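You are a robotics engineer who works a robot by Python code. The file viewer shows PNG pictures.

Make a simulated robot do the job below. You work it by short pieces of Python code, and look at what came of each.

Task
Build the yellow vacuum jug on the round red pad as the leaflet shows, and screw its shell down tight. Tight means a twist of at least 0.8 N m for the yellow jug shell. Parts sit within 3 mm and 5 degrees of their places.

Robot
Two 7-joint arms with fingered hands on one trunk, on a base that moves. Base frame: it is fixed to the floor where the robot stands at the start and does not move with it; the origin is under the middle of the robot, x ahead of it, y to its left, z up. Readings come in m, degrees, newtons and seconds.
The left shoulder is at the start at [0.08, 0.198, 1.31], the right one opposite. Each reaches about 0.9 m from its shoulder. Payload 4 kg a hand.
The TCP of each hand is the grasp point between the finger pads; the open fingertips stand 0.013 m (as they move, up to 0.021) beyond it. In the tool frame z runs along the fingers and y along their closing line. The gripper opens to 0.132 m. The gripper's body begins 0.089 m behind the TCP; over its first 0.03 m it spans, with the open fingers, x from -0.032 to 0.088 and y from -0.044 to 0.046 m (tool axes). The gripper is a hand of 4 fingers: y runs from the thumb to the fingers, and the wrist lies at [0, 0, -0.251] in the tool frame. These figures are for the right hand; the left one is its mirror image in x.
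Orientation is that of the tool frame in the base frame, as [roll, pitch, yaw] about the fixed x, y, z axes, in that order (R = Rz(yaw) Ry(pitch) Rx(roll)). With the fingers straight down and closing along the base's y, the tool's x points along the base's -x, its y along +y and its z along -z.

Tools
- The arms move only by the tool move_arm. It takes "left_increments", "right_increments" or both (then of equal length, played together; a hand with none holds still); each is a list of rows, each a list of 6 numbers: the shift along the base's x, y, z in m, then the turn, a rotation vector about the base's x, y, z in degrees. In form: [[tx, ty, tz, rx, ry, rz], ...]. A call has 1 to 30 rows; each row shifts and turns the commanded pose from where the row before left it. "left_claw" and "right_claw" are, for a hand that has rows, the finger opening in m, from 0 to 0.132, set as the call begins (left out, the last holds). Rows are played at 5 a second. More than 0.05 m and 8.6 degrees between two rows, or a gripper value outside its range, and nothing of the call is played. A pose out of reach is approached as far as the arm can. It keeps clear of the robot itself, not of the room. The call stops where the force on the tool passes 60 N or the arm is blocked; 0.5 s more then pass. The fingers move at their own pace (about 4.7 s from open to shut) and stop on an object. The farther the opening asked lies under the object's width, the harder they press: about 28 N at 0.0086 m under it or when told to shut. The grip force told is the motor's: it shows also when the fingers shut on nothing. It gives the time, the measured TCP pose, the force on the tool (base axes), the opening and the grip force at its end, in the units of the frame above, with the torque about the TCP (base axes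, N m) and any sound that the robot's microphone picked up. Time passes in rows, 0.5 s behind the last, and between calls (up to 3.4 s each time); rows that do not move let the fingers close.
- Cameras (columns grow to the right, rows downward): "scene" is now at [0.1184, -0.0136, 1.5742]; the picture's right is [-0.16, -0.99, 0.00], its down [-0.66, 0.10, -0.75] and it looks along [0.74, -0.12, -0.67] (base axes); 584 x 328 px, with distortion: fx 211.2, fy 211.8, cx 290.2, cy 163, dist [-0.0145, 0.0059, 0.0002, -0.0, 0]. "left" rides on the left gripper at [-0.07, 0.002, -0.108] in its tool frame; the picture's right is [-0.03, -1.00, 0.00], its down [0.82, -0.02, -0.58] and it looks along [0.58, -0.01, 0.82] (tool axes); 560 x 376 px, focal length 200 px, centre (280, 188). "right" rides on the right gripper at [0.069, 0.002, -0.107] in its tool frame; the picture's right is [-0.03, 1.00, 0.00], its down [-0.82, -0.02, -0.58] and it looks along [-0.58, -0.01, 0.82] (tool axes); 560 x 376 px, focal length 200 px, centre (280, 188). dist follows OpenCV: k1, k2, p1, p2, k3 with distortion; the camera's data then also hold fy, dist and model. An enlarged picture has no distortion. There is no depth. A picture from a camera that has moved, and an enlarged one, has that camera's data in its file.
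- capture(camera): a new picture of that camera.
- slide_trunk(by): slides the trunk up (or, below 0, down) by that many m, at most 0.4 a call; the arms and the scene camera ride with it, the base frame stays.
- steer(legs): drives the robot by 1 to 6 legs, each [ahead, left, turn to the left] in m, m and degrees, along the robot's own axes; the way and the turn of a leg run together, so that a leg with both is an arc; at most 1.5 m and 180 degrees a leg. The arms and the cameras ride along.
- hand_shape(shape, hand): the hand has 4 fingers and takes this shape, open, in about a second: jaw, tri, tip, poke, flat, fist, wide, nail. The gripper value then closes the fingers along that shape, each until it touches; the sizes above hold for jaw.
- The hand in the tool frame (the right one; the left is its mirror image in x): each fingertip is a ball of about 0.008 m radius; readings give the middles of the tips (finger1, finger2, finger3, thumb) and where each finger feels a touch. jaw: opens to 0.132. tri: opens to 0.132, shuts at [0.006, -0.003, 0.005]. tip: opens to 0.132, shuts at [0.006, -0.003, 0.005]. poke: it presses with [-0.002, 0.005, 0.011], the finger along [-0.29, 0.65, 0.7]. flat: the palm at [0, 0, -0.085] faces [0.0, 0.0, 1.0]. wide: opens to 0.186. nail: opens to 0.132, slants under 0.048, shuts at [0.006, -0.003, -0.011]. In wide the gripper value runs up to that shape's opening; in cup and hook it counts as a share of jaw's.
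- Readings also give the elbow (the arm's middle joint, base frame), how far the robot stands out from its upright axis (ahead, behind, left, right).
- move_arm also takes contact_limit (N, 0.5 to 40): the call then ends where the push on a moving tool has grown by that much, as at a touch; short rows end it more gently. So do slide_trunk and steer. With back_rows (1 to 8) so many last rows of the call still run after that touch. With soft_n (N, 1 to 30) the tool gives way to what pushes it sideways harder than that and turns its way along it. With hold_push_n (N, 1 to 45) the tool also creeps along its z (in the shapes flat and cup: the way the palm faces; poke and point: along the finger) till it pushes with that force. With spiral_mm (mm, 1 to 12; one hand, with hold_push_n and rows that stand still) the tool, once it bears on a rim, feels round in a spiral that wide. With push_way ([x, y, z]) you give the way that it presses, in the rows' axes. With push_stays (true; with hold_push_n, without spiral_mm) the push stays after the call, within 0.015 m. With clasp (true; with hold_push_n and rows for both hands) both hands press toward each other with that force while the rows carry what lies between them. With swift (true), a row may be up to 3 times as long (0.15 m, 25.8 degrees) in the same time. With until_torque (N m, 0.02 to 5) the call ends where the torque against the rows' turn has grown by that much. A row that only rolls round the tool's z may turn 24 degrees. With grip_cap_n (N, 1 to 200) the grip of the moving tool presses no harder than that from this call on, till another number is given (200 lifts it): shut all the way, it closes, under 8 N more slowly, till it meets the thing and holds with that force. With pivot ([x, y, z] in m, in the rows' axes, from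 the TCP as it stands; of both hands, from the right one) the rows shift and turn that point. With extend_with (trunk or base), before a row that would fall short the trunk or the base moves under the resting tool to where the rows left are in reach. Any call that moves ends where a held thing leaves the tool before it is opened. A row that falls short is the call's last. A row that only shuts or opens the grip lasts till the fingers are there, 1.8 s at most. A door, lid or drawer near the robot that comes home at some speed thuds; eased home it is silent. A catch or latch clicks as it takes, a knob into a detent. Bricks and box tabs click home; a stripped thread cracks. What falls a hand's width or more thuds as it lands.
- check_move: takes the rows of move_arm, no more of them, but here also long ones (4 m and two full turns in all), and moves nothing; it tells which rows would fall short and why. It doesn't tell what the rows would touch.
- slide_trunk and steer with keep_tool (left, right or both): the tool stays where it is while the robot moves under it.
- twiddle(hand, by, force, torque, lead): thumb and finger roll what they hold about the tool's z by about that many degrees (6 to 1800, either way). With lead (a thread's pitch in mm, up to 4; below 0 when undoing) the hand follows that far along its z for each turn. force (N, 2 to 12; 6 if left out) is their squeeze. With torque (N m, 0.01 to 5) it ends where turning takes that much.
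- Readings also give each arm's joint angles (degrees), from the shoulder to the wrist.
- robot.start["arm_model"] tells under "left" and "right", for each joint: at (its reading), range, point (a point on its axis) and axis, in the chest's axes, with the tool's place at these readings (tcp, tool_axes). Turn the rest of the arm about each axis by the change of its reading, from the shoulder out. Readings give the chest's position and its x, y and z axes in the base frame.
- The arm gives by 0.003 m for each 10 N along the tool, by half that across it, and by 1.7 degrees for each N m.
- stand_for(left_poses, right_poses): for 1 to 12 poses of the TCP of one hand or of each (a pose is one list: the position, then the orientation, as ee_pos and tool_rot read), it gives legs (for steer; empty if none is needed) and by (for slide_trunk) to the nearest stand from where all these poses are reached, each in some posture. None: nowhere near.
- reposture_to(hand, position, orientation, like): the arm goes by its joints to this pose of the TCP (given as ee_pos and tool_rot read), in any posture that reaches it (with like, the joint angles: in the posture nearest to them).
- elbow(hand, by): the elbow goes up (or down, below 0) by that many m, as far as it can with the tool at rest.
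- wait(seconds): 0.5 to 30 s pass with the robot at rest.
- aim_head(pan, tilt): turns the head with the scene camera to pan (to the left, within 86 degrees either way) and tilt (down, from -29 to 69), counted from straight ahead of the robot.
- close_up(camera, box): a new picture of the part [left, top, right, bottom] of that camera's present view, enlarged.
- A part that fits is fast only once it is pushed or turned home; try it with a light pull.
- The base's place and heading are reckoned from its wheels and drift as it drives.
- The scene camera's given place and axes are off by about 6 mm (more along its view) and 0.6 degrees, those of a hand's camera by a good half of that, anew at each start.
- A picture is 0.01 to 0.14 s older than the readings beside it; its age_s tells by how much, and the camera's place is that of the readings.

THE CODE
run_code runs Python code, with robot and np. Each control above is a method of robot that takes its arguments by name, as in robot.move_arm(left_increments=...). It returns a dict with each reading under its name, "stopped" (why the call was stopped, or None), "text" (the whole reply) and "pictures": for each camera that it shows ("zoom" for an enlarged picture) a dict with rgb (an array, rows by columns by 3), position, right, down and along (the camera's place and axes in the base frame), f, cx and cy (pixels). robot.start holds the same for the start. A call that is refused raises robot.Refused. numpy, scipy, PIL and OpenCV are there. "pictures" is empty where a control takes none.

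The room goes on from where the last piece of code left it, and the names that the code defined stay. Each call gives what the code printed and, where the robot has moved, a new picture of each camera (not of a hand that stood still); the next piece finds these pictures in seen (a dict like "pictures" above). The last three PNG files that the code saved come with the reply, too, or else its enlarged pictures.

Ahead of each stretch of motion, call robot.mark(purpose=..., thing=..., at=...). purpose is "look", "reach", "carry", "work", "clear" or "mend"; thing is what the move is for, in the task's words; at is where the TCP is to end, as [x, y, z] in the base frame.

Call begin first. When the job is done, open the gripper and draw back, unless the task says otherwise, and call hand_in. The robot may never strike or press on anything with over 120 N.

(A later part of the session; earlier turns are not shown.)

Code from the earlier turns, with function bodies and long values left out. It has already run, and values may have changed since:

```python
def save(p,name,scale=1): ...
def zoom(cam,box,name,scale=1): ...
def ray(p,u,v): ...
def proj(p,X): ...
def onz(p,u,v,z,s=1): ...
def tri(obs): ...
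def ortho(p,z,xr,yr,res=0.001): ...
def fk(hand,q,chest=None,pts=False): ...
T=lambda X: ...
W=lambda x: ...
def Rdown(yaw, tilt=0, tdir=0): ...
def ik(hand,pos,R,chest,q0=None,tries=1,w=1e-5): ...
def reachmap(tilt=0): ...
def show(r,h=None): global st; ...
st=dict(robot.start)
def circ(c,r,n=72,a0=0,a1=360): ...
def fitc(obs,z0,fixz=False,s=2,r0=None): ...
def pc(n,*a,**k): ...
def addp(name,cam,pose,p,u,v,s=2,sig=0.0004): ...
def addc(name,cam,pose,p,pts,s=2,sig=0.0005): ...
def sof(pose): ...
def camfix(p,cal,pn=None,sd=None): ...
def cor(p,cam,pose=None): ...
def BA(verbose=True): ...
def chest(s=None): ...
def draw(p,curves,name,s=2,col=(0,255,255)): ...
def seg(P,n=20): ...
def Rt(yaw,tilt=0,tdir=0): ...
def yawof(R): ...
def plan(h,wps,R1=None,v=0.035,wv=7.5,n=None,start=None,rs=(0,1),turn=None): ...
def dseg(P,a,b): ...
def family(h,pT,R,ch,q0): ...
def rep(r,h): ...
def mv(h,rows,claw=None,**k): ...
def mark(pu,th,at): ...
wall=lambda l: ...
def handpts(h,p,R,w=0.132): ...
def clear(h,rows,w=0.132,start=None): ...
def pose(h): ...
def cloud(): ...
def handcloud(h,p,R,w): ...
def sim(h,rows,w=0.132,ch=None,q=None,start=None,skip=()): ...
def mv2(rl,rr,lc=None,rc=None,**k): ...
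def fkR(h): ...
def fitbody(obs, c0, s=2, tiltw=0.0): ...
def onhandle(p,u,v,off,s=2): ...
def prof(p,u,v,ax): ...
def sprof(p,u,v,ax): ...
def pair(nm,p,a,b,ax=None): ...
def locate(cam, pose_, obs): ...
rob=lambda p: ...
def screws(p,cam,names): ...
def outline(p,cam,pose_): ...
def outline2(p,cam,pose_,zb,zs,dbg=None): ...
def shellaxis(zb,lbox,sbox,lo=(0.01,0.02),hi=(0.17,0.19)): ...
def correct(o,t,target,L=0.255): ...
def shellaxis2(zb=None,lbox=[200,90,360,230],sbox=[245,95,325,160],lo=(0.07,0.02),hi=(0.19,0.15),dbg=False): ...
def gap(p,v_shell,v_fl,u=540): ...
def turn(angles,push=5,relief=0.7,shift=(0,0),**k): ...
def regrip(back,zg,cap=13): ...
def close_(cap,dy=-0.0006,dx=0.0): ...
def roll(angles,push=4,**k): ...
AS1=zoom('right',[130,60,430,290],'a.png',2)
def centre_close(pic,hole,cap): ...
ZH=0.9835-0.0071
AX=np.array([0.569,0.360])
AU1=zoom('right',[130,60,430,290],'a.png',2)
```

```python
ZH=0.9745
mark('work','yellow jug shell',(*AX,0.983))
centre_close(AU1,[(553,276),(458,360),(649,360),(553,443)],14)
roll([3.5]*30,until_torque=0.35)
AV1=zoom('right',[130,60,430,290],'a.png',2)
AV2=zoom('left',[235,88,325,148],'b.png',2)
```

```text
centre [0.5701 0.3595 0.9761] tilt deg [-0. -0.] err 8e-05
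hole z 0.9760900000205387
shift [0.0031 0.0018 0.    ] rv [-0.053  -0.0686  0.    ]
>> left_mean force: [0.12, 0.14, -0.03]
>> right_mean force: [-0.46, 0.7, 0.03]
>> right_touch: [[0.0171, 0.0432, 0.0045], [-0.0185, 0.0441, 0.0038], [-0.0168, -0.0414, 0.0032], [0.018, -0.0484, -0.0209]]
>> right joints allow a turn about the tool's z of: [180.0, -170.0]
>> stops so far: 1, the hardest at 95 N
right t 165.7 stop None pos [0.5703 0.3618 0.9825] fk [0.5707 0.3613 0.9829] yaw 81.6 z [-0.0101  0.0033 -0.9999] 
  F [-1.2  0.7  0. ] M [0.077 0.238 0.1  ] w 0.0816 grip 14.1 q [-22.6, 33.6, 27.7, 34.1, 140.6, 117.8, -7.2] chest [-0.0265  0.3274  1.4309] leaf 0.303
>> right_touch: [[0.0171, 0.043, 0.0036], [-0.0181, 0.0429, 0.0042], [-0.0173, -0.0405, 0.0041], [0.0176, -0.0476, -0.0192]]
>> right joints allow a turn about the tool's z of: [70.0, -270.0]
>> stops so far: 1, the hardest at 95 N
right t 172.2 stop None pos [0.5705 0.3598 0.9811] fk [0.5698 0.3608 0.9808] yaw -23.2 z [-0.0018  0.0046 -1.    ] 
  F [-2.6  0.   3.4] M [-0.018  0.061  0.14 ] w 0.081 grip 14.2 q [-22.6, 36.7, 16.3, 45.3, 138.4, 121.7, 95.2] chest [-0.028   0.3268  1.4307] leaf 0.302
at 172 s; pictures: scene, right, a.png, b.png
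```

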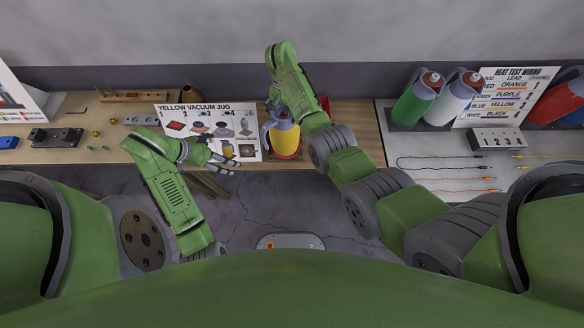

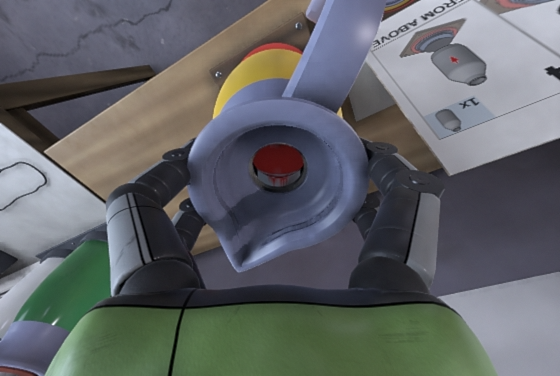

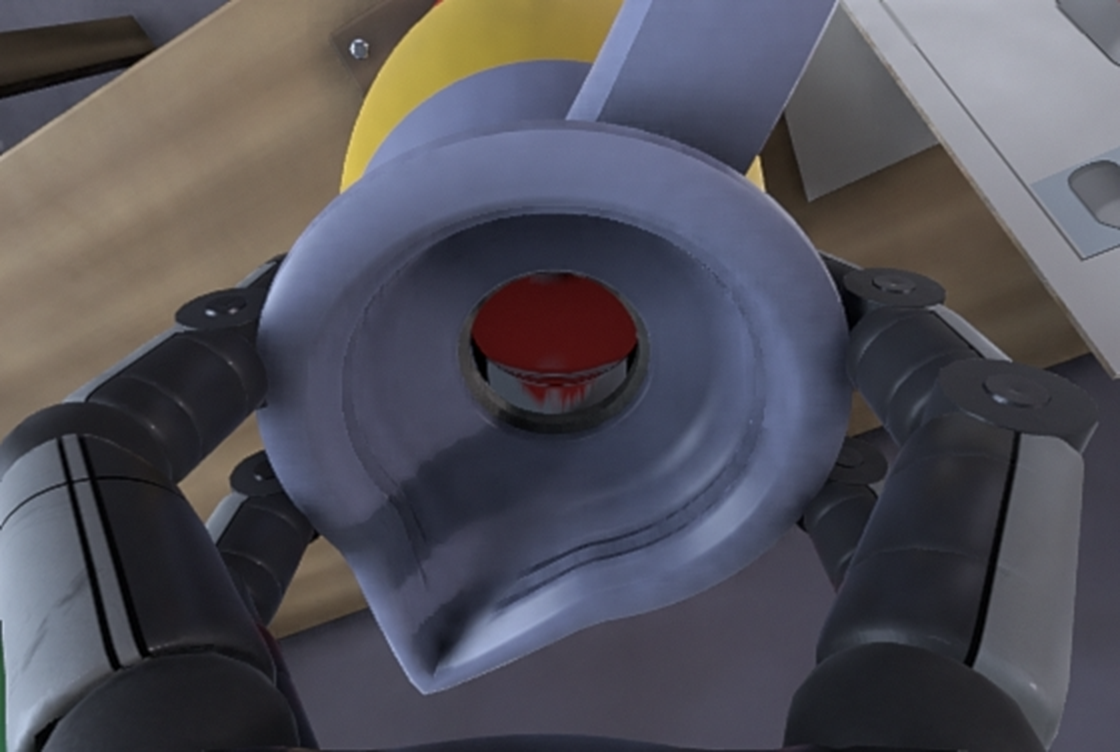

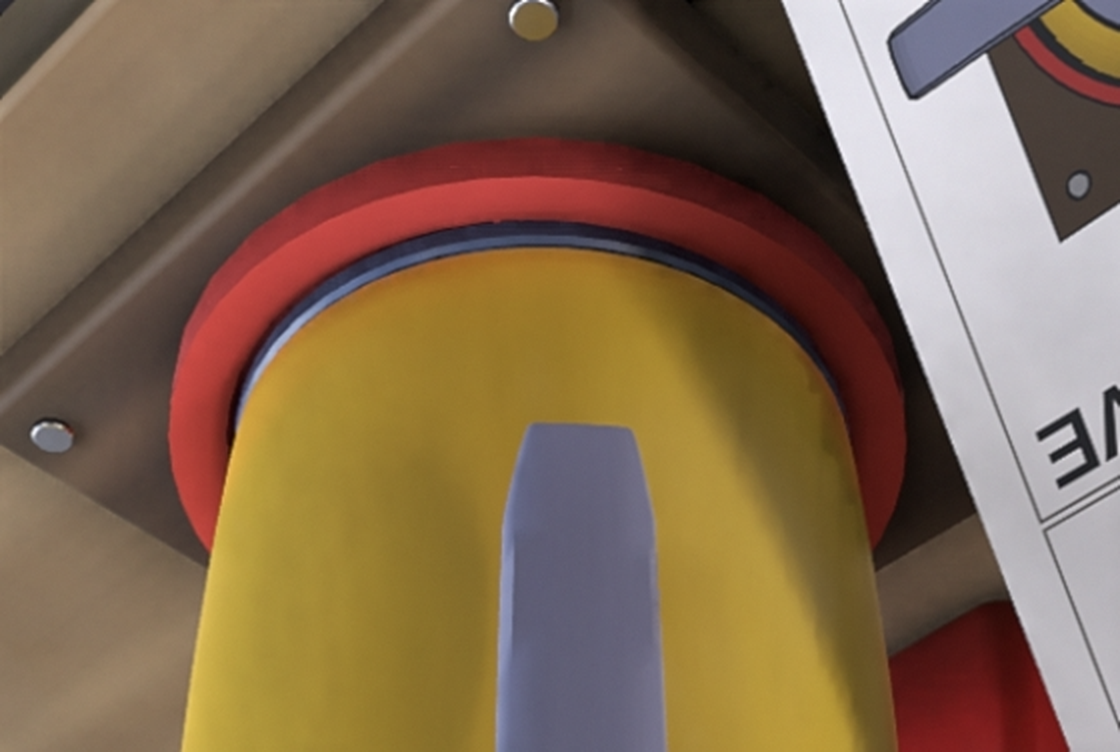

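```python
turn([3.5]*20,push=4,relief=0.0,shift=(-0.0005,-0.0004),until_torque=0.35)
AW1=zoom('right',[130,60,430,290],'a.png',2)
AW2=zoom('left',[235,88,325,148],'b.png',2)
AW3=zoom('scene',[235,95,325,160],'c.png',2)
```

```text
>> right_touch: [[0.0167, 0.0438, 0.0038], [-0.0184, 0.0431, 0.0041], [-0.0177, -0.0419, 0.0043], [0.018, -0.0479, -0.0199]]
>> right joints allow a turn about the tool's z of: [0.0, -340.0]
>> stops so far: 1, the hardest at 95 N
right t 176.6 stop None pos [0.5703 0.3597 0.9808] fk [0.5695 0.3597 0.9807] yaw -93.2 z [ 0.0052 -0.0003 -1.    ] 
  F [-2.5 -0.3  4.5] M [0.022 0.089 0.33 ] w 0.081 grip 14.5 q [-22.7, 38.5, 10.3, 51.0, 136.8, 123.7, 164.3] chest [-0.0278  0.327   1.4307] leaf 0.303
at 177 s; pictures: scene, right, a.png, b.png, c.png
```

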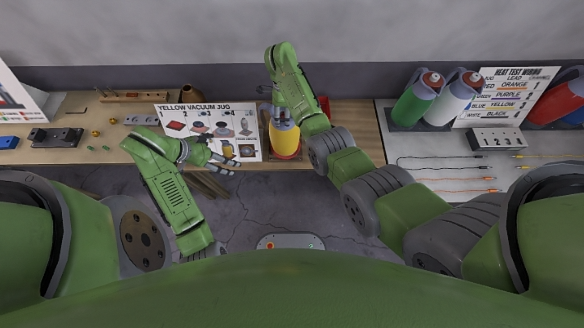

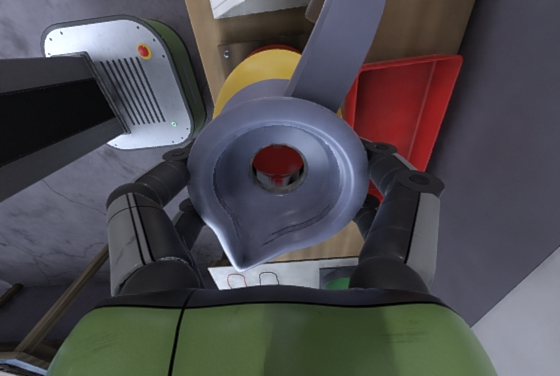

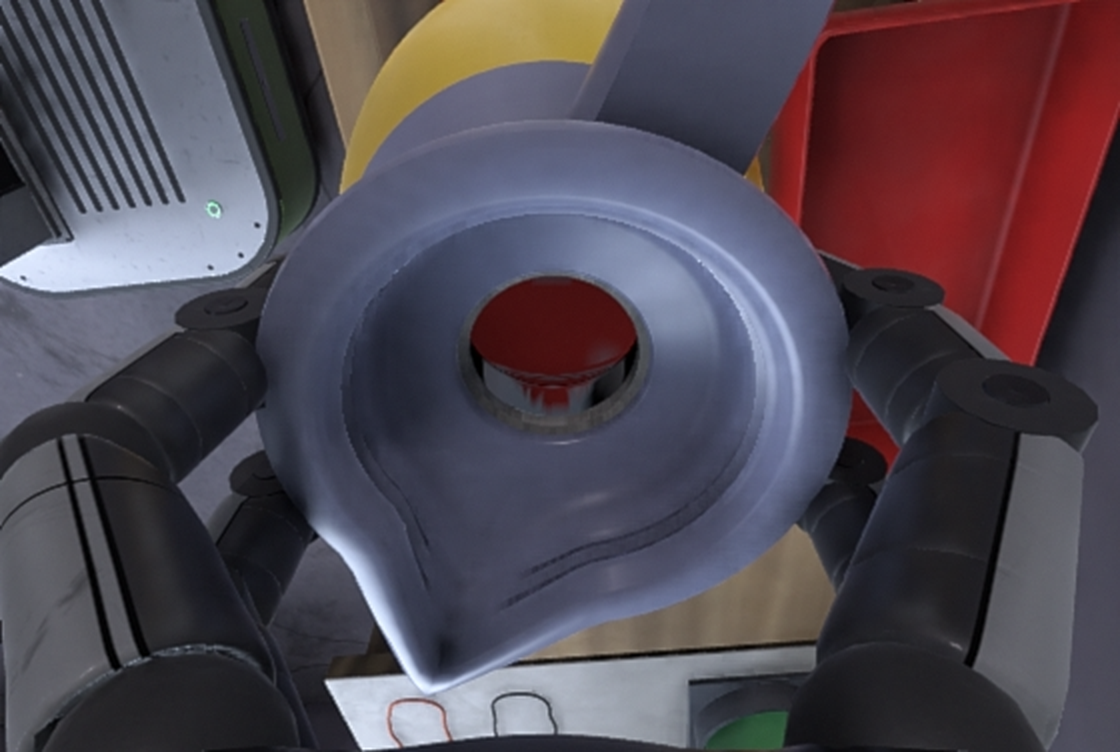

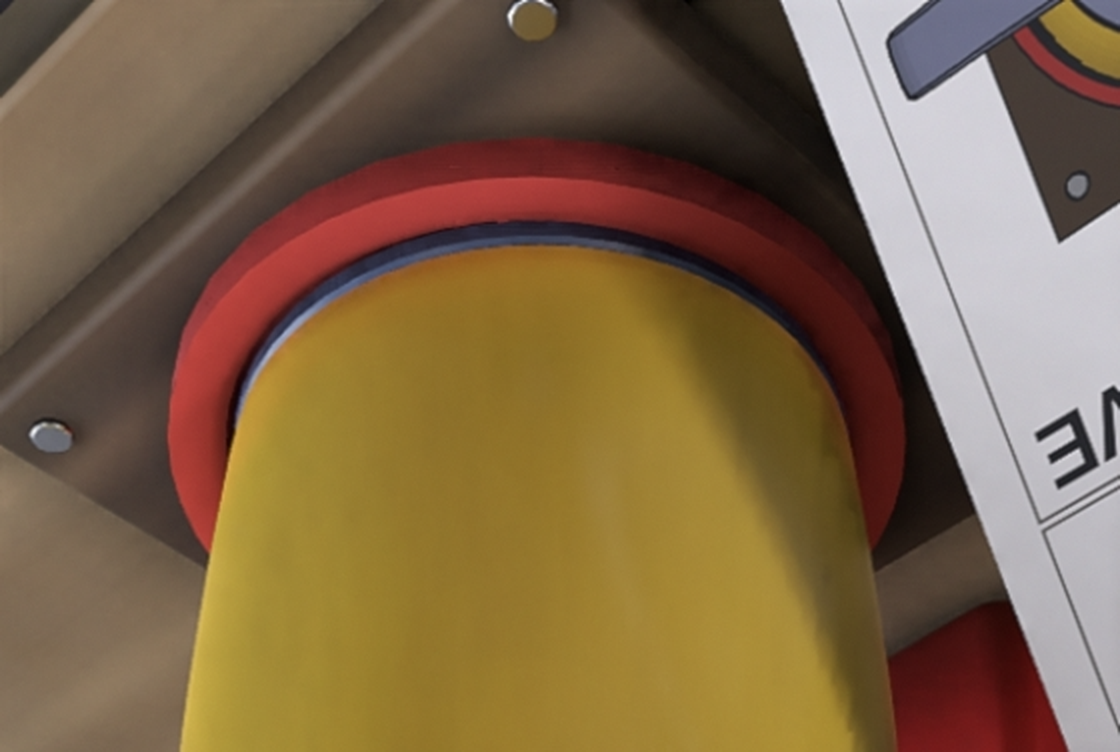

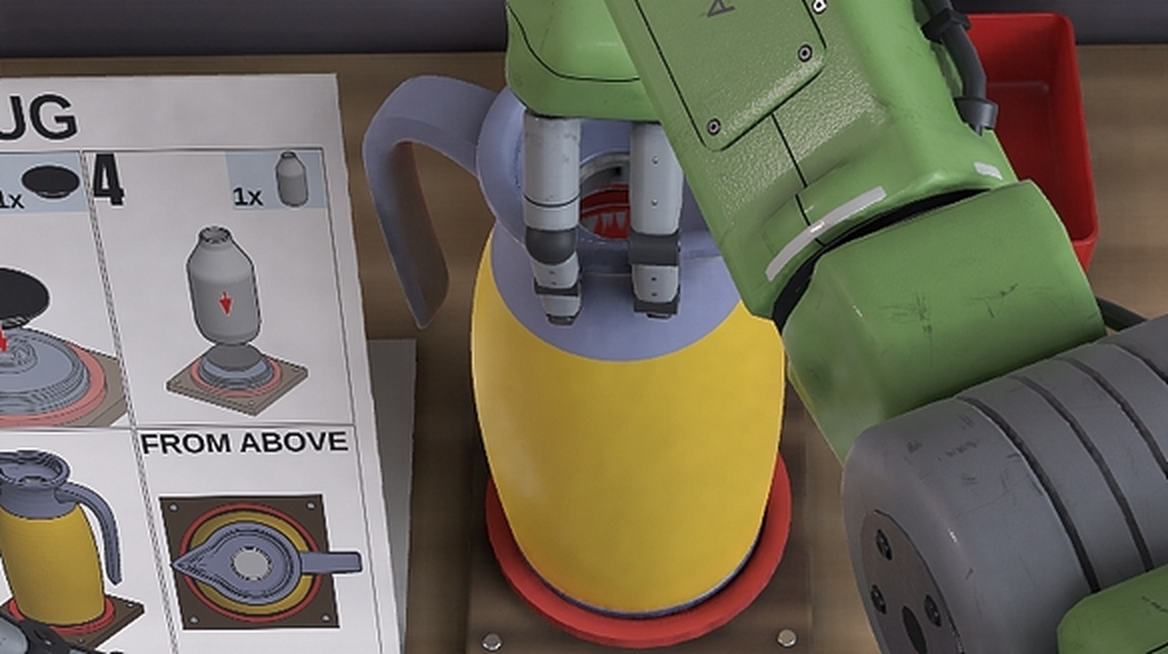

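```python
AX=np.array([0.5693,0.3597])
regrip(163,0.981)
AY1=zoom('right',[130,60,430,290],'a.png',2)
AY2=zoom('right',[235,135,320,200],'b.png',2)
```

```text
>> right joints allow a turn about the tool's z of: [10.0, -340.0]
>> stops so far: 1, the hardest at 95 N
right t 178.9 stop None pos [0.5672 0.3599 1.0218] fk [0.5659 0.3595 1.0216] yaw -93.7 z [-0.0053 -0.0014 -1.    ] 
  F [ 0.3 -0.5 -0.4] M [ 0.002  0.014 -0.02 ] w 0.1174 grip 0.0 q [-22.7, 37.3, 16.1, 52.3, 130.1, 134.5, 157.6] chest [-0.0285  0.3266  1.4305] leaf 0.340
>> right joints allow a turn about the tool's z of: [170.0, -180.0]
>> stops so far: 1, the hardest at 95 N
right t 181.7 stop None pos [0.57   0.3592 0.9804] fk [0.5679 0.3597 0.9809] yaw 69.9 z [-0.0034 -0.0043 -1.    ] 
  F [-0.2 -0.5  0.1] M [ 0.016  0.012 -0.03 ] w 0.1174 grip 0.0 q [-22.8, 33.2, 27.0, 35.6, 139.9, 118.1, 4.3] chest [-0.0285  0.3265  1.4305] leaf 0.302
at 182 s; pictures: scene, right, a.png, b.png
```

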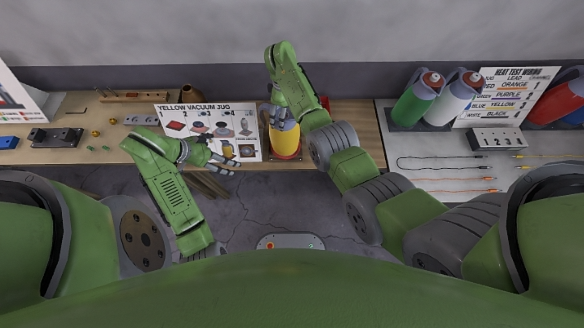

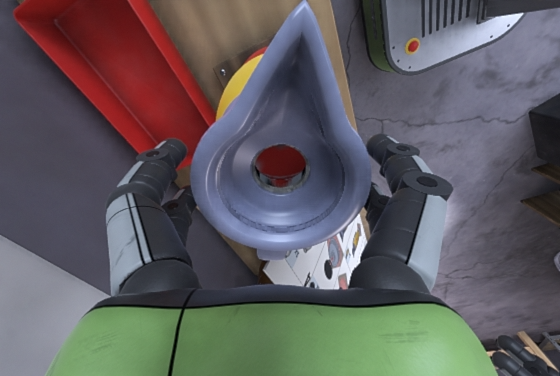

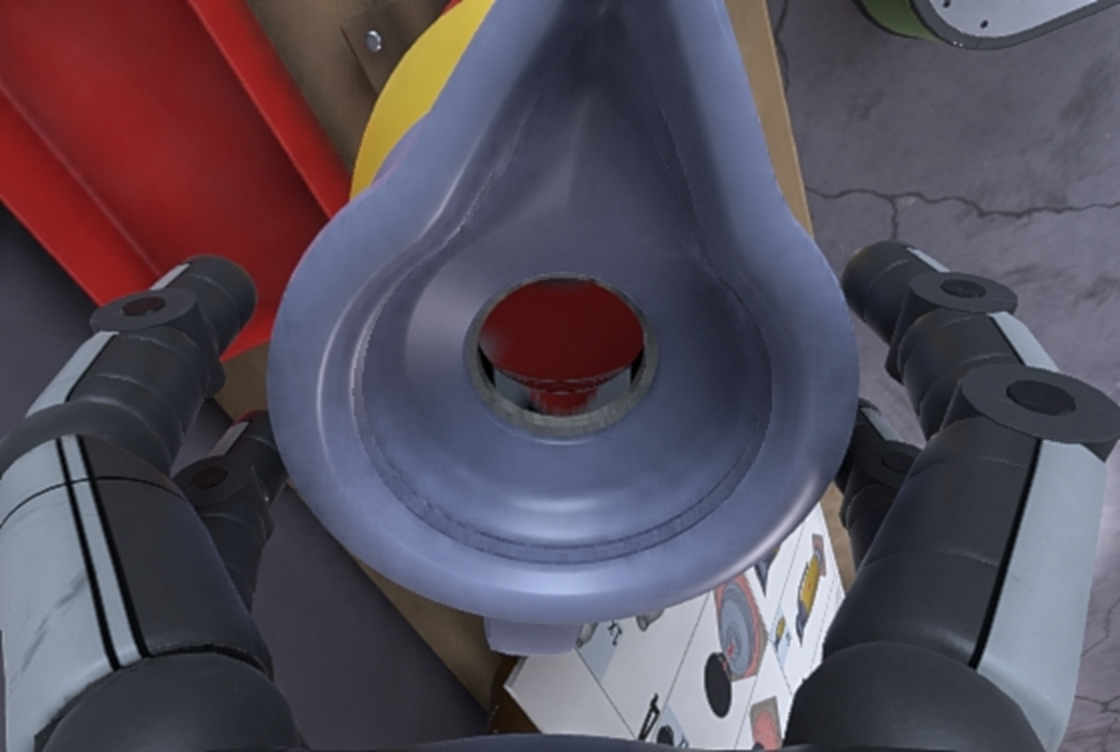

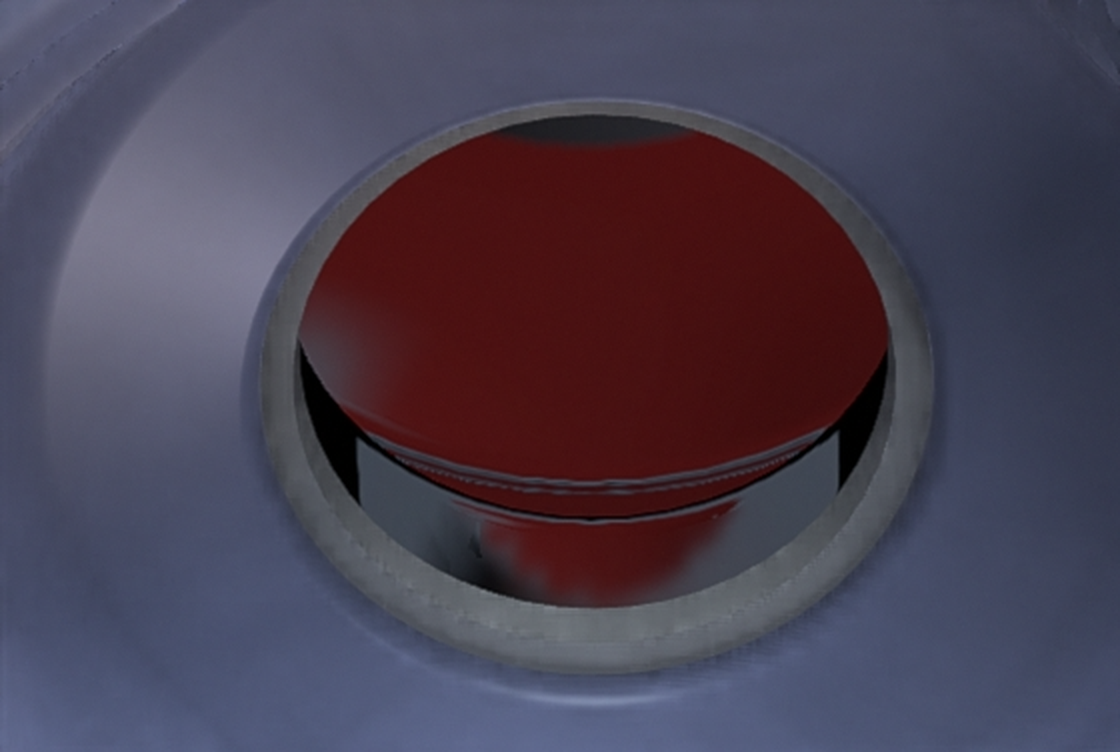

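```python
mark('work','yellow jug shell',(*AX,0.980))
close_(24,dy=0.0007)
LOC=np.array([0.0003,0.002,0]);m0=st['right_wrist_torque'][2]
roll([2]*30,push=6,until_torque=round(0.92-max(m0,0),2))
AZ1=zoom('right',[130,0,430,290],'a.png',2)
AZ2=zoom('left',[235,88,325,148],'b.png',2)
AZ3=zoom('scene',[235,95,325,160],'c.png',2)
```

```text
>> left_mean force: [0.03, 0.08, -0.09]
>> right_mean force: [-0.52, 0.64, -0.08]
>> right_touch: [[0.0173, 0.0436, 0.0039], [-0.0172, 0.0432, 0.0045], [-0.0175, -0.0414, 0.0044], [0.016, -0.0463, -0.0191]]
>> right joints allow a turn about the tool's z of: [170.0, -180.0]
>> stops so far: 1, the hardest at 95 N
right t 184.8 stop None pos [0.5687 0.3594 0.9804] fk [0.567  0.36   0.9805] yaw 70.0 z [-0.0061 -0.0015 -1.    ] 
  F [-0.7  1.1 -1.3] M [0.115 0.167 0.06 ] w 0.0809 grip 23.8 q [-22.7, 33.1, 27.1, 35.6, 140.1, 118.4, 4.1] chest [-0.0279  0.3267  1.4305] leaf 0.302
>> right_touch: [[0.0184, 0.044, 0.0031], [-0.0173, 0.0437, 0.0044], [-0.0174, -0.0422, 0.0041], [0.0174, -0.046, -0.0202]]
>> right joints allow a turn about the tool's z of: [120.0, -220.0]
>> stops so far: 1, the hardest at 95 N
>> stopped in row 24 (right hand): the torque grew by the amount asked; the commanded pose is now the measured one
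right t 193.6 stop stopped in row 24 (right hand): the torque grew by the amount asked; the commanded pose is now the measured one pos [0.5696 0.3598 0.9791] fk [0.5676 0.3596 0.9796] yaw 26.7 z [-0.0086  0.0132 -0.9999] 
  F [-1.6  0.1  2. ] M [0.106 0.075 0.13 ] w 0.0802 grip 24.0 q [-22.3, 34.5, 22.0, 40.6, 140.0, 120.0, 46.2] chest [-0.0286  0.3264  1.4305] leaf 0.303
at 194 s; pictures: scene, right, a.png, b.png, c.png
```

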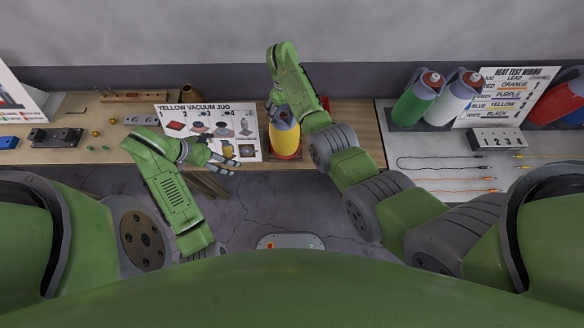

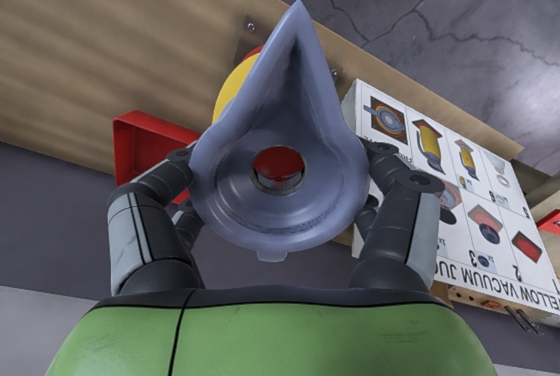

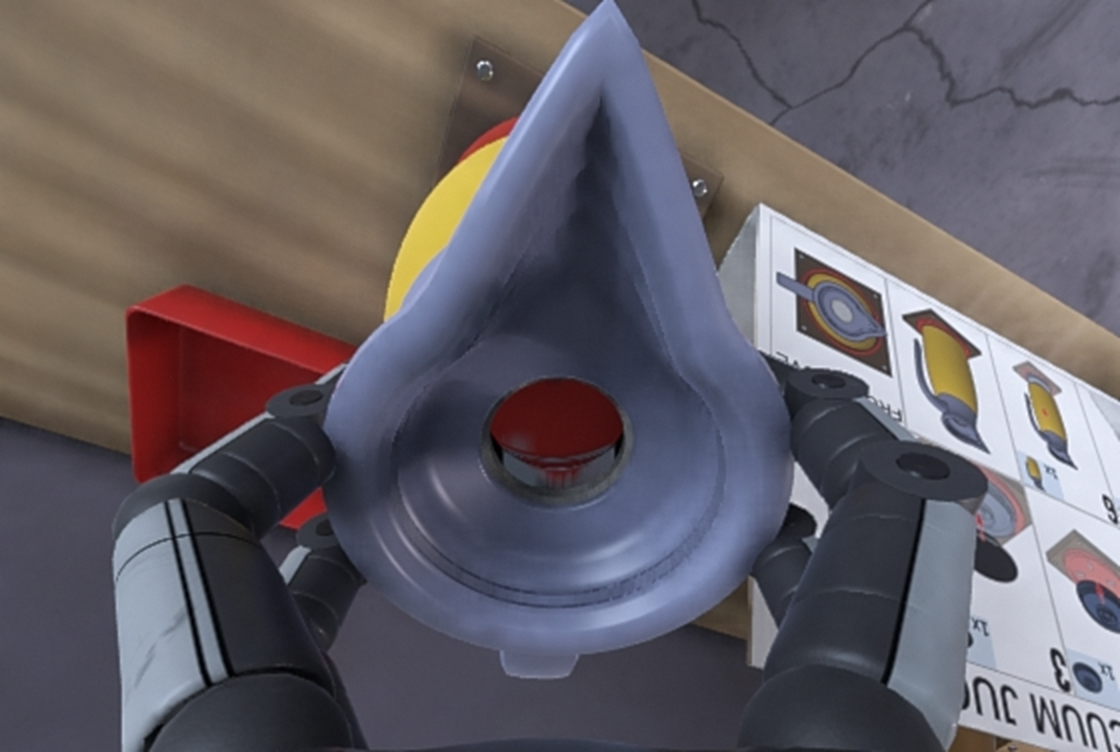

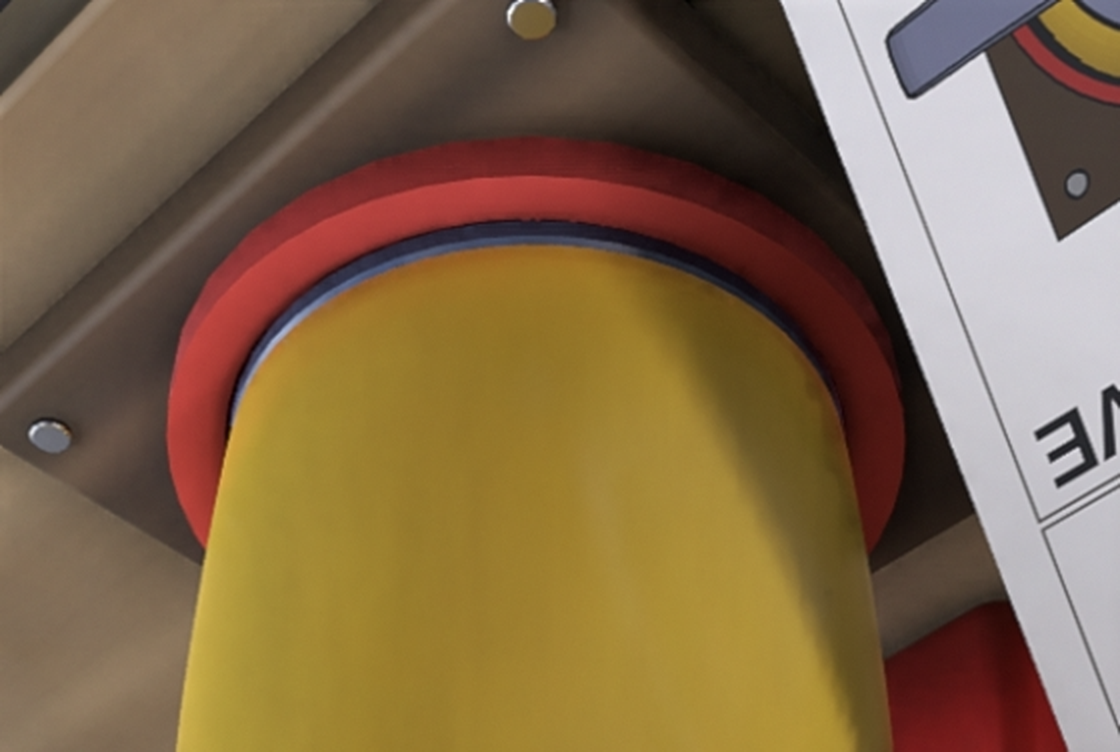

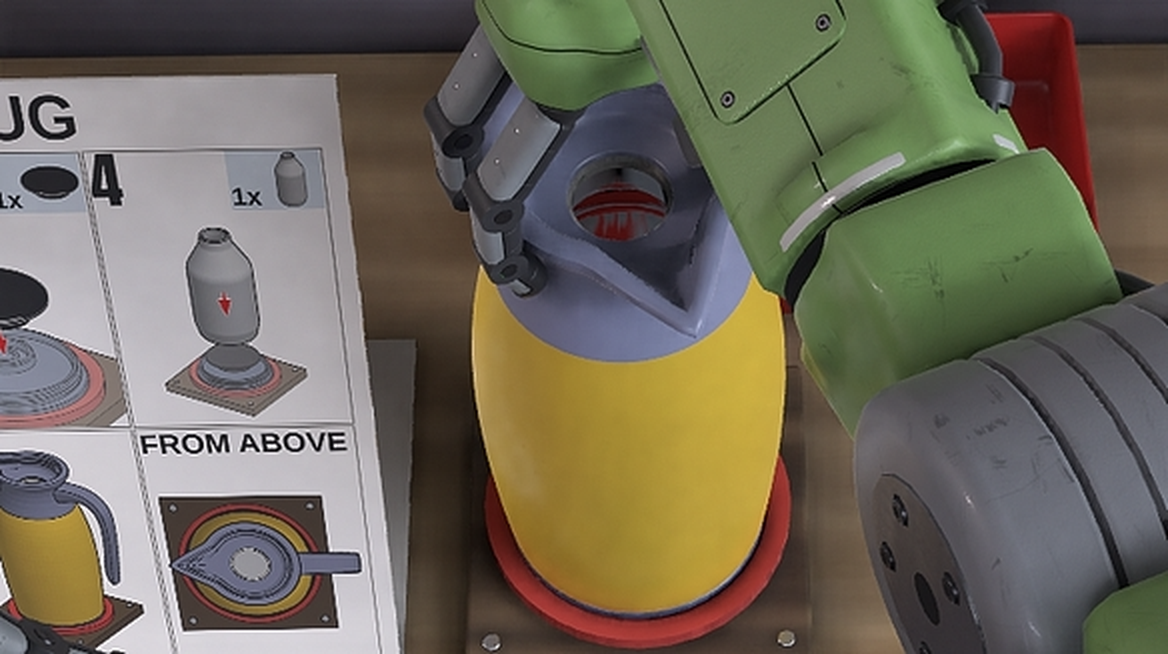

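```python
print(st['text'])
zoom('left',[200,90,360,230],'a.png',2)
zoom('scene',[235,95,325,160],'b.png',2)
```

```text
clock: 193.6
left_ee_pos: [0.6266, 0.2481, 1.0307]
left_tool_rot: [-179.7, -29.8, -80.4]
left_force: [-0.6, -1.2, -0.4]
left_wrist_torque: [0.01, -0.01, 0.0]
left_gripper_width: 0.1305
left_finger_force: 0.1
left_shape: jaw
left_fingertips: [[-0.0174, 0.0739, 0.0055], [0.0179, 0.0745, 0.0062], [0.018, -0.0746, 0.0048], [-0.0182, -0.0742, 0.005]]
left_joint angles: [27.0, -29.9, 40.1, 110.4, 157.0, 138.7, -23.8]
left_elbow: [0.3243, 0.4041, 1.1266]
right_ee_pos: [0.674, -0.0361, 0.9788]
right_tool_rot: [179.1, -0.1, 171.4]
right_force: [-1.3, 1.0, 2.0]
right_wrist_torque: [0.13, 0.0, 0.13]
right_gripper_width: 0.0802
right_finger_force: 24.0
right_shape: jaw
right_fingertips: [[0.0179, 0.048, 0.0049], [-0.0179, 0.0461, 0.0058], [-0.0177, -0.047, 0.0051], [0.019, -0.0466, 0.0046]]
right_touch: [[0.0184, 0.044, 0.0031], [-0.0173, 0.0437, 0.0044], [-0.0174, -0.0422, 0.0041], [0.0174, -0.046, -0.0202]]
right_joint angles: [-22.3, 34.5, 22.0, 40.6, 140.0, 120.0, 46.2]
right_elbow: [0.3707, 0.0219, 1.2303]
right joints allow a turn about the tool's z of: [120.0, -220.0]
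trunk travel left (down, up): [-0.84, 0.0]
robot x, y, heading: [0.1618, 0.282, -34.0]
stands out: [0.657, 0.275, 0.374, 0.285]
chest position: [0.1653, 0.2829, 1.4305]
chest axes: [[0.8295, -0.5584, -0.0021], [0.5584, 0.8295, -0.0007], [0.0021, -0.0006, 1.0]]
head pan, tilt: [0.0, 66.0]
stops so far: 1, the hardest at 95 N
stopped in row 24 (right hand): the torque grew by the amount asked; the commanded pose is now the measured one
at 194 s; pictures: a.png, b.png
```

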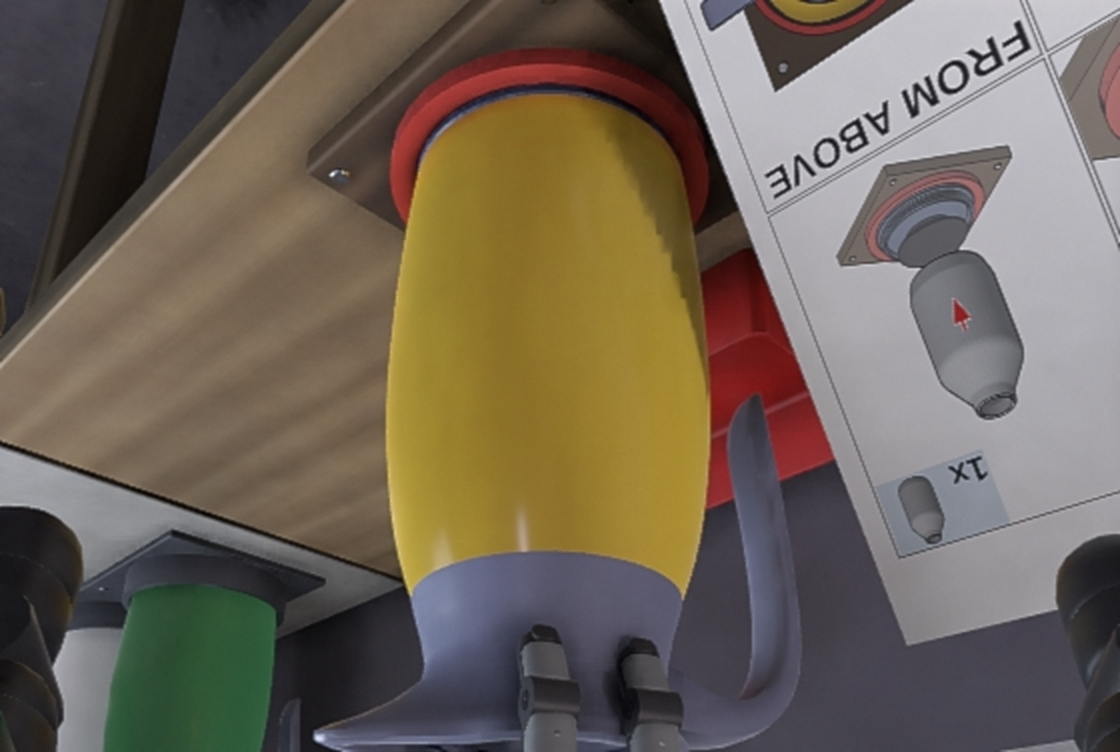

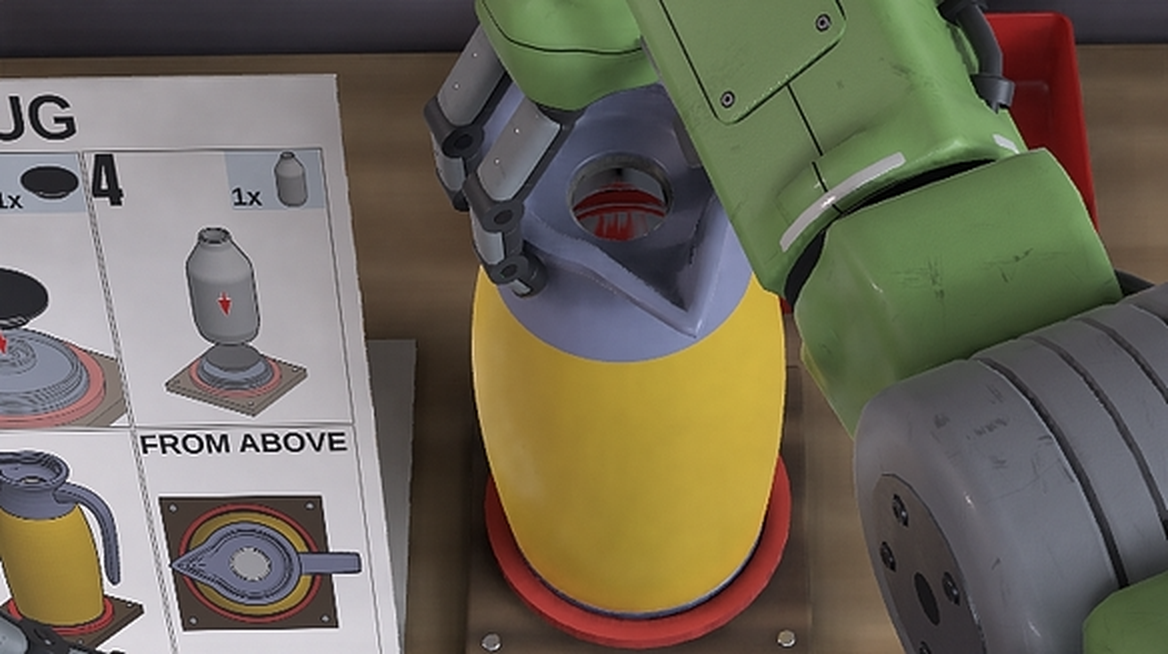

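```python
mark('work','yellow jug shell',(*AX,0.98))
r=roll([1.25]*8+[0,0,0],push=6,until_torque=1.05)
print(st['text'])
```

```text
>> right_touch: [[0.0179, 0.0443, 0.0043], [-0.0169, 0.0427, 0.0043], [-0.0176, -0.0418, 0.0039], [0.0177, -0.0461, -0.0181]]
>> right joints allow a turn about the tool's z of: [120.0, -230.0]
>> stops so far: 1, the hardest at 95 N
>> stopped in row 7 (right hand): the torque grew by the amount asked; the commanded pose is now the measured one
right t 196.9 stop stopped in row 7 (right hand): the torque grew by the amount asked; the commanded pose is now the measured one pos [0.5696 0.3596 0.9791] fk [0.568  0.3591 0.9796] yaw 21.4 z [-0.008   0.0156 -0.9998] 
  F [-1.5 -0.2  2.5] M [0.097 0.019 0.33 ] w 0.0801 grip 24.2 q [-22.2, 34.6, 21.4, 41.3, 140.0, 120.1, 51.3] chest [-0.0288  0.3265  1.4305] leaf 0.303
clock: 196.9
left_ee_pos: [0.6264, 0.2483, 1.0308]
left_tool_rot: [-179.7, -29.8, -80.4]
left_force: [0.3, 0.4, 0.0]
left_wrist_torque: [0.02, 0.02, 0.0]
left_gripper_width: 0.1305
left_finger_force: 0.1
left_shape: jaw
left_fingertips: [[-0.0174, 0.0739, 0.0055], [0.0179, 0.0745, 0.0062], [0.018, -0.0746, 0.0048], [-0.0182, -0.0742, 0.005]]
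left_joint angles: [27.0, -29.9, 40.1, 110.4, 157.0, 138.7, -23.8]
left_elbow: [0.3225, 0.4039, 1.1256]
right_ee_pos: [0.6738, -0.036, 0.9787]
right_tool_rot: [179.0, -0.1, 166.1]
right_force: [-1.3, 0.7, 2.5]
right_wrist_torque: [0.09, -0.04, 0.33]
right_gripper_width: 0.0801
right_finger_force: 24.2
right_shape: jaw
right_fingertips: [[0.0179, 0.048, 0.0049], [-0.0179, 0.0461, 0.0058], [-0.0177, -0.047, 0.0051], [0.019, -0.0466, 0.0046]]
right_touch: [[0.0179, 0.0443, 0.0043], [-0.0169, 0.0427, 0.0043], [-0.0176, -0.0418, 0.0039], [0.0177, -0.0461, -0.0181]]
right_joint angles: [-22.2, 34.6, 21.4, 41.3, 140.0, 120.1, 51.3]
right_elbow: [0.3702, 0.0241, 1.2285]
right joints allow a turn about the tool's z of: [120.0, -230.0]
trunk travel left (down, up): [-0.84, 0.0]
robot x, y, heading: [0.1618, 0.2821, -34.0]
stands out: [0.655, 0.275, 0.374, 0.285]
chest position: [0.1651, 0.2831, 1.4305]
chest axes: [[0.8296, -0.5584, -0.0018], [0.5584, 0.8296, -0.0007], [0.0019, -0.0004, 1.0]]
head pan, tilt: [0.0, 66.0]
stops so far: 1, the hardest at 95 N
stopped in row 7 (right hand): the torque grew by the amount asked; the commanded pose is now the measured one
at 197 s; pictures: scene, right
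```

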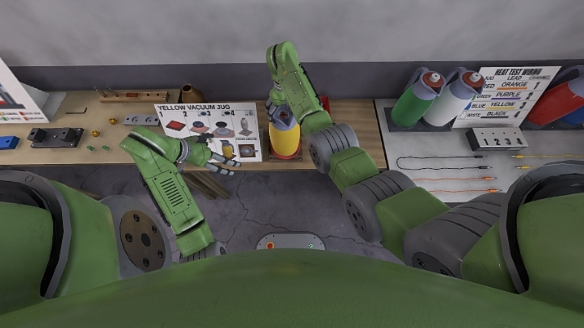

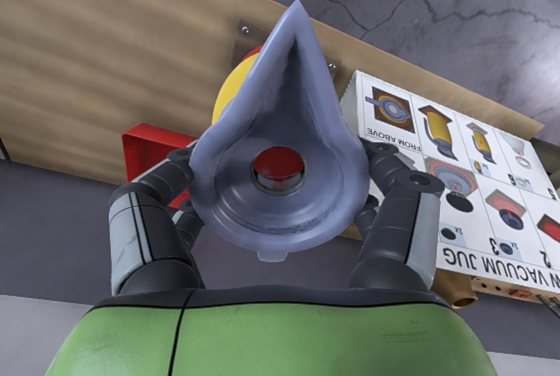

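```python
mark('clear','yellow jug shell',(0.42,0.17,1.05))
p,R=pose('right');t0=T(p);print(t0)
rows=plan('right',[(t0[0],t0[1],1.02),(t0[0]-0.012,t0[1]-0.015,1.045),(0.42,0.17,1.05)],v=0.03)
print(len(rows));print(robot.check_move(right_increments=rows.tolist())['text'])
r=mv('right',np.zeros((5,6)),claw=0.125)
```

```text
[0.5696 0.3596 0.9791]
14
every row is in reach
right fingertips at the last pose, as now bent (base frame): [[0.436, -0.053, 1.044], [0.471, -0.063, 1.044], [0.447, -0.154, 1.043], [0.412, -0.144, 1.043]]
>> left_mean force: [-0.2, -0.14, 0.03]
>> right_mean force: [-0.42, -0.02, 0.36]
>> right joints allow a turn about the tool's z of: [120.0, -230.0]
>> stops so far: 1, the hardest at 95 N
right t 199.7 stop None pos [0.5696 0.36   0.9789] fk [0.567  0.3599 0.9782] yaw 20.7 z [-0.0082  0.0118 -0.9999] 
  F [-0.1  0.   0.1] M [0.022 0.003 0.03 ] w 0.1252 grip 0.0 q [-22.4, 34.7, 21.2, 41.2, 139.8, 120.1, 52.2] chest [-0.0285  0.3265  1.4305] leaf 0.301
at 200 s; pictures: scene, right
```

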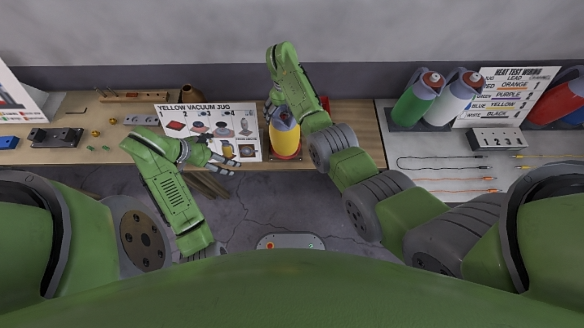

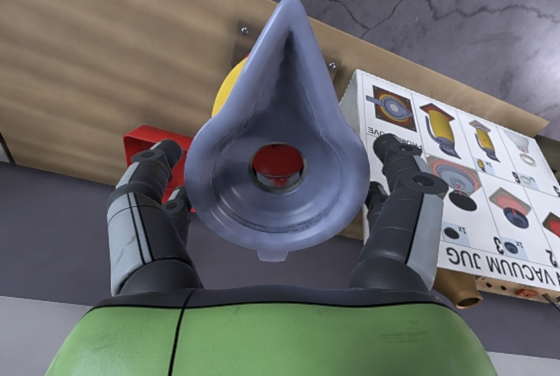

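```python
p,R=pose('right');t0=T(p)
rows=plan('right',[(t0[0],t0[1],1.025),(t0[0]-0.012,t0[1]-0.015,1.048),(0.42,0.17,1.055)],v=0.03)
mark('clear','yellow jug shell',(0.42,0.17,1.055))
r=mv('right',rows)
zoom('left',[200,90,360,250],'a.png',2)
zoom('scene',[235,95,335,170],'b.png',2)
zoom('left',[235,88,325,148],'c.png',2)
```

```text
>> right joints allow a turn about the tool's z of: [170.0, -190.0]
>> stops so far: 1, the hardest at 95 N
right t 203.1 stop None pos [0.4213 0.1691 1.0528] fk [0.4197 0.1697 1.0527] yaw 20.7 z [-0.0082  0.0118 -0.9999] 
  F [-0.2  0.2 -0.3] M [-0.014  0.002  0.02 ] w 0.1252 grip 0.1 q [-4.2, -29.4, 83.0, 59.9, 118.3, 150.9, 12.6] chest [-0.0282  0.3263  1.4324] leaf 0.510
at 203 s; pictures: scene, right, a.png, b.png, c.png
```

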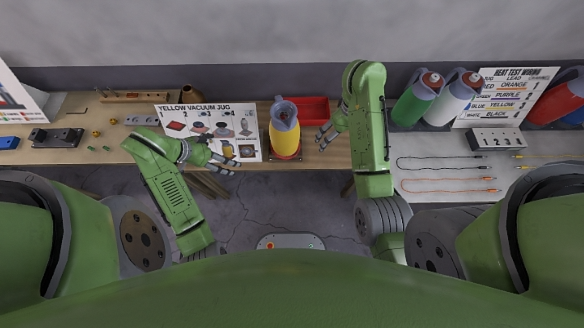

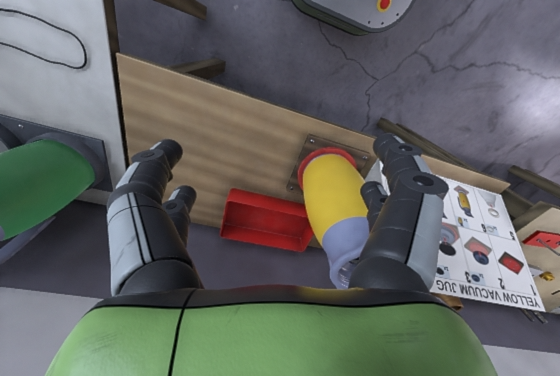

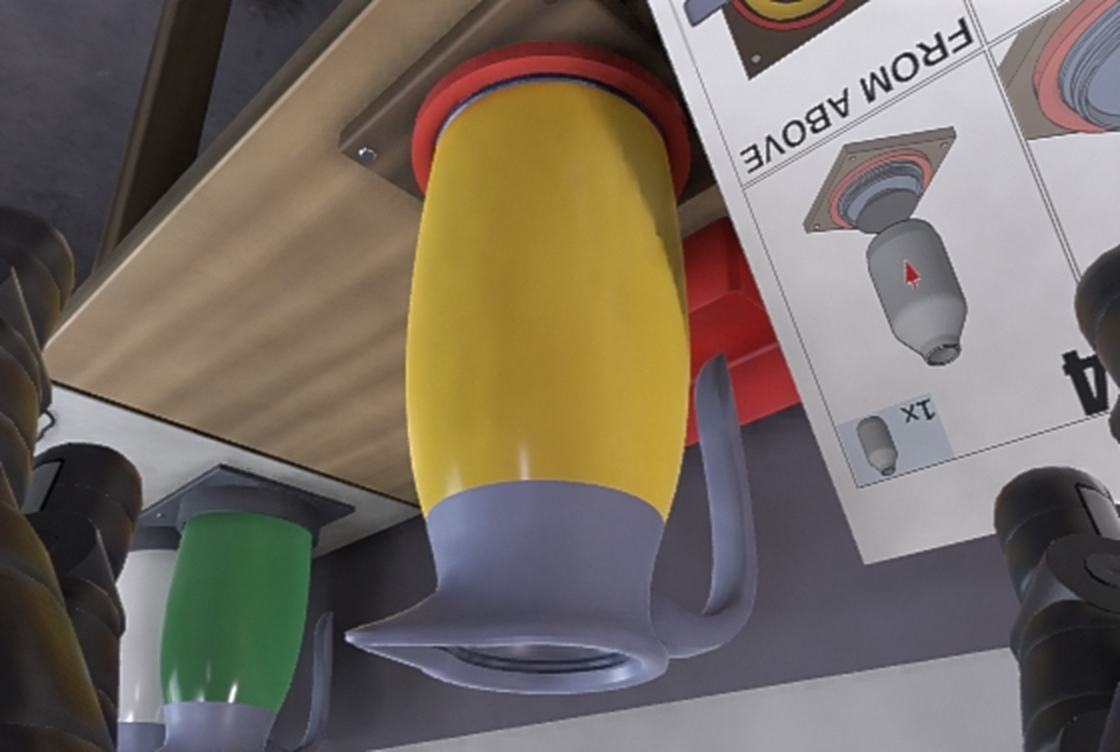

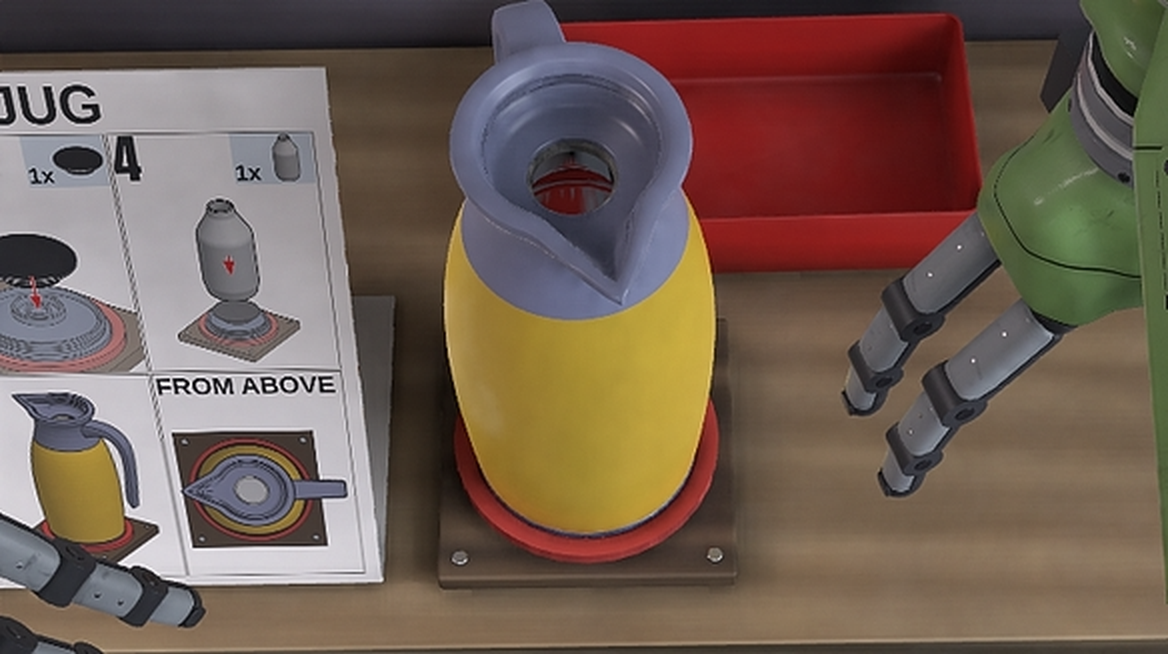

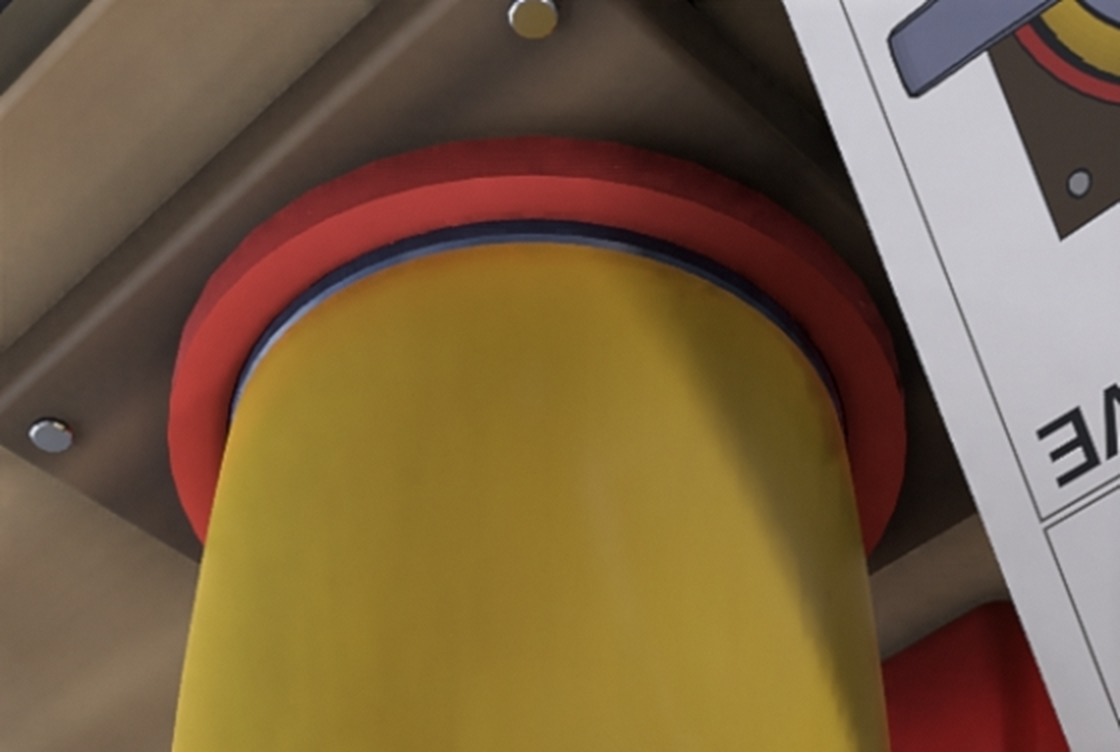

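```python
zoom('scene',[148,92,272,168],'a.png',2)
zoom('scene',[264,94,304,124],'b.png',2)
zoom('scene',[60,70,400,200],'c.png',2)
```

```text
at 203 s; pictures: a.png, b.png, c.png
```

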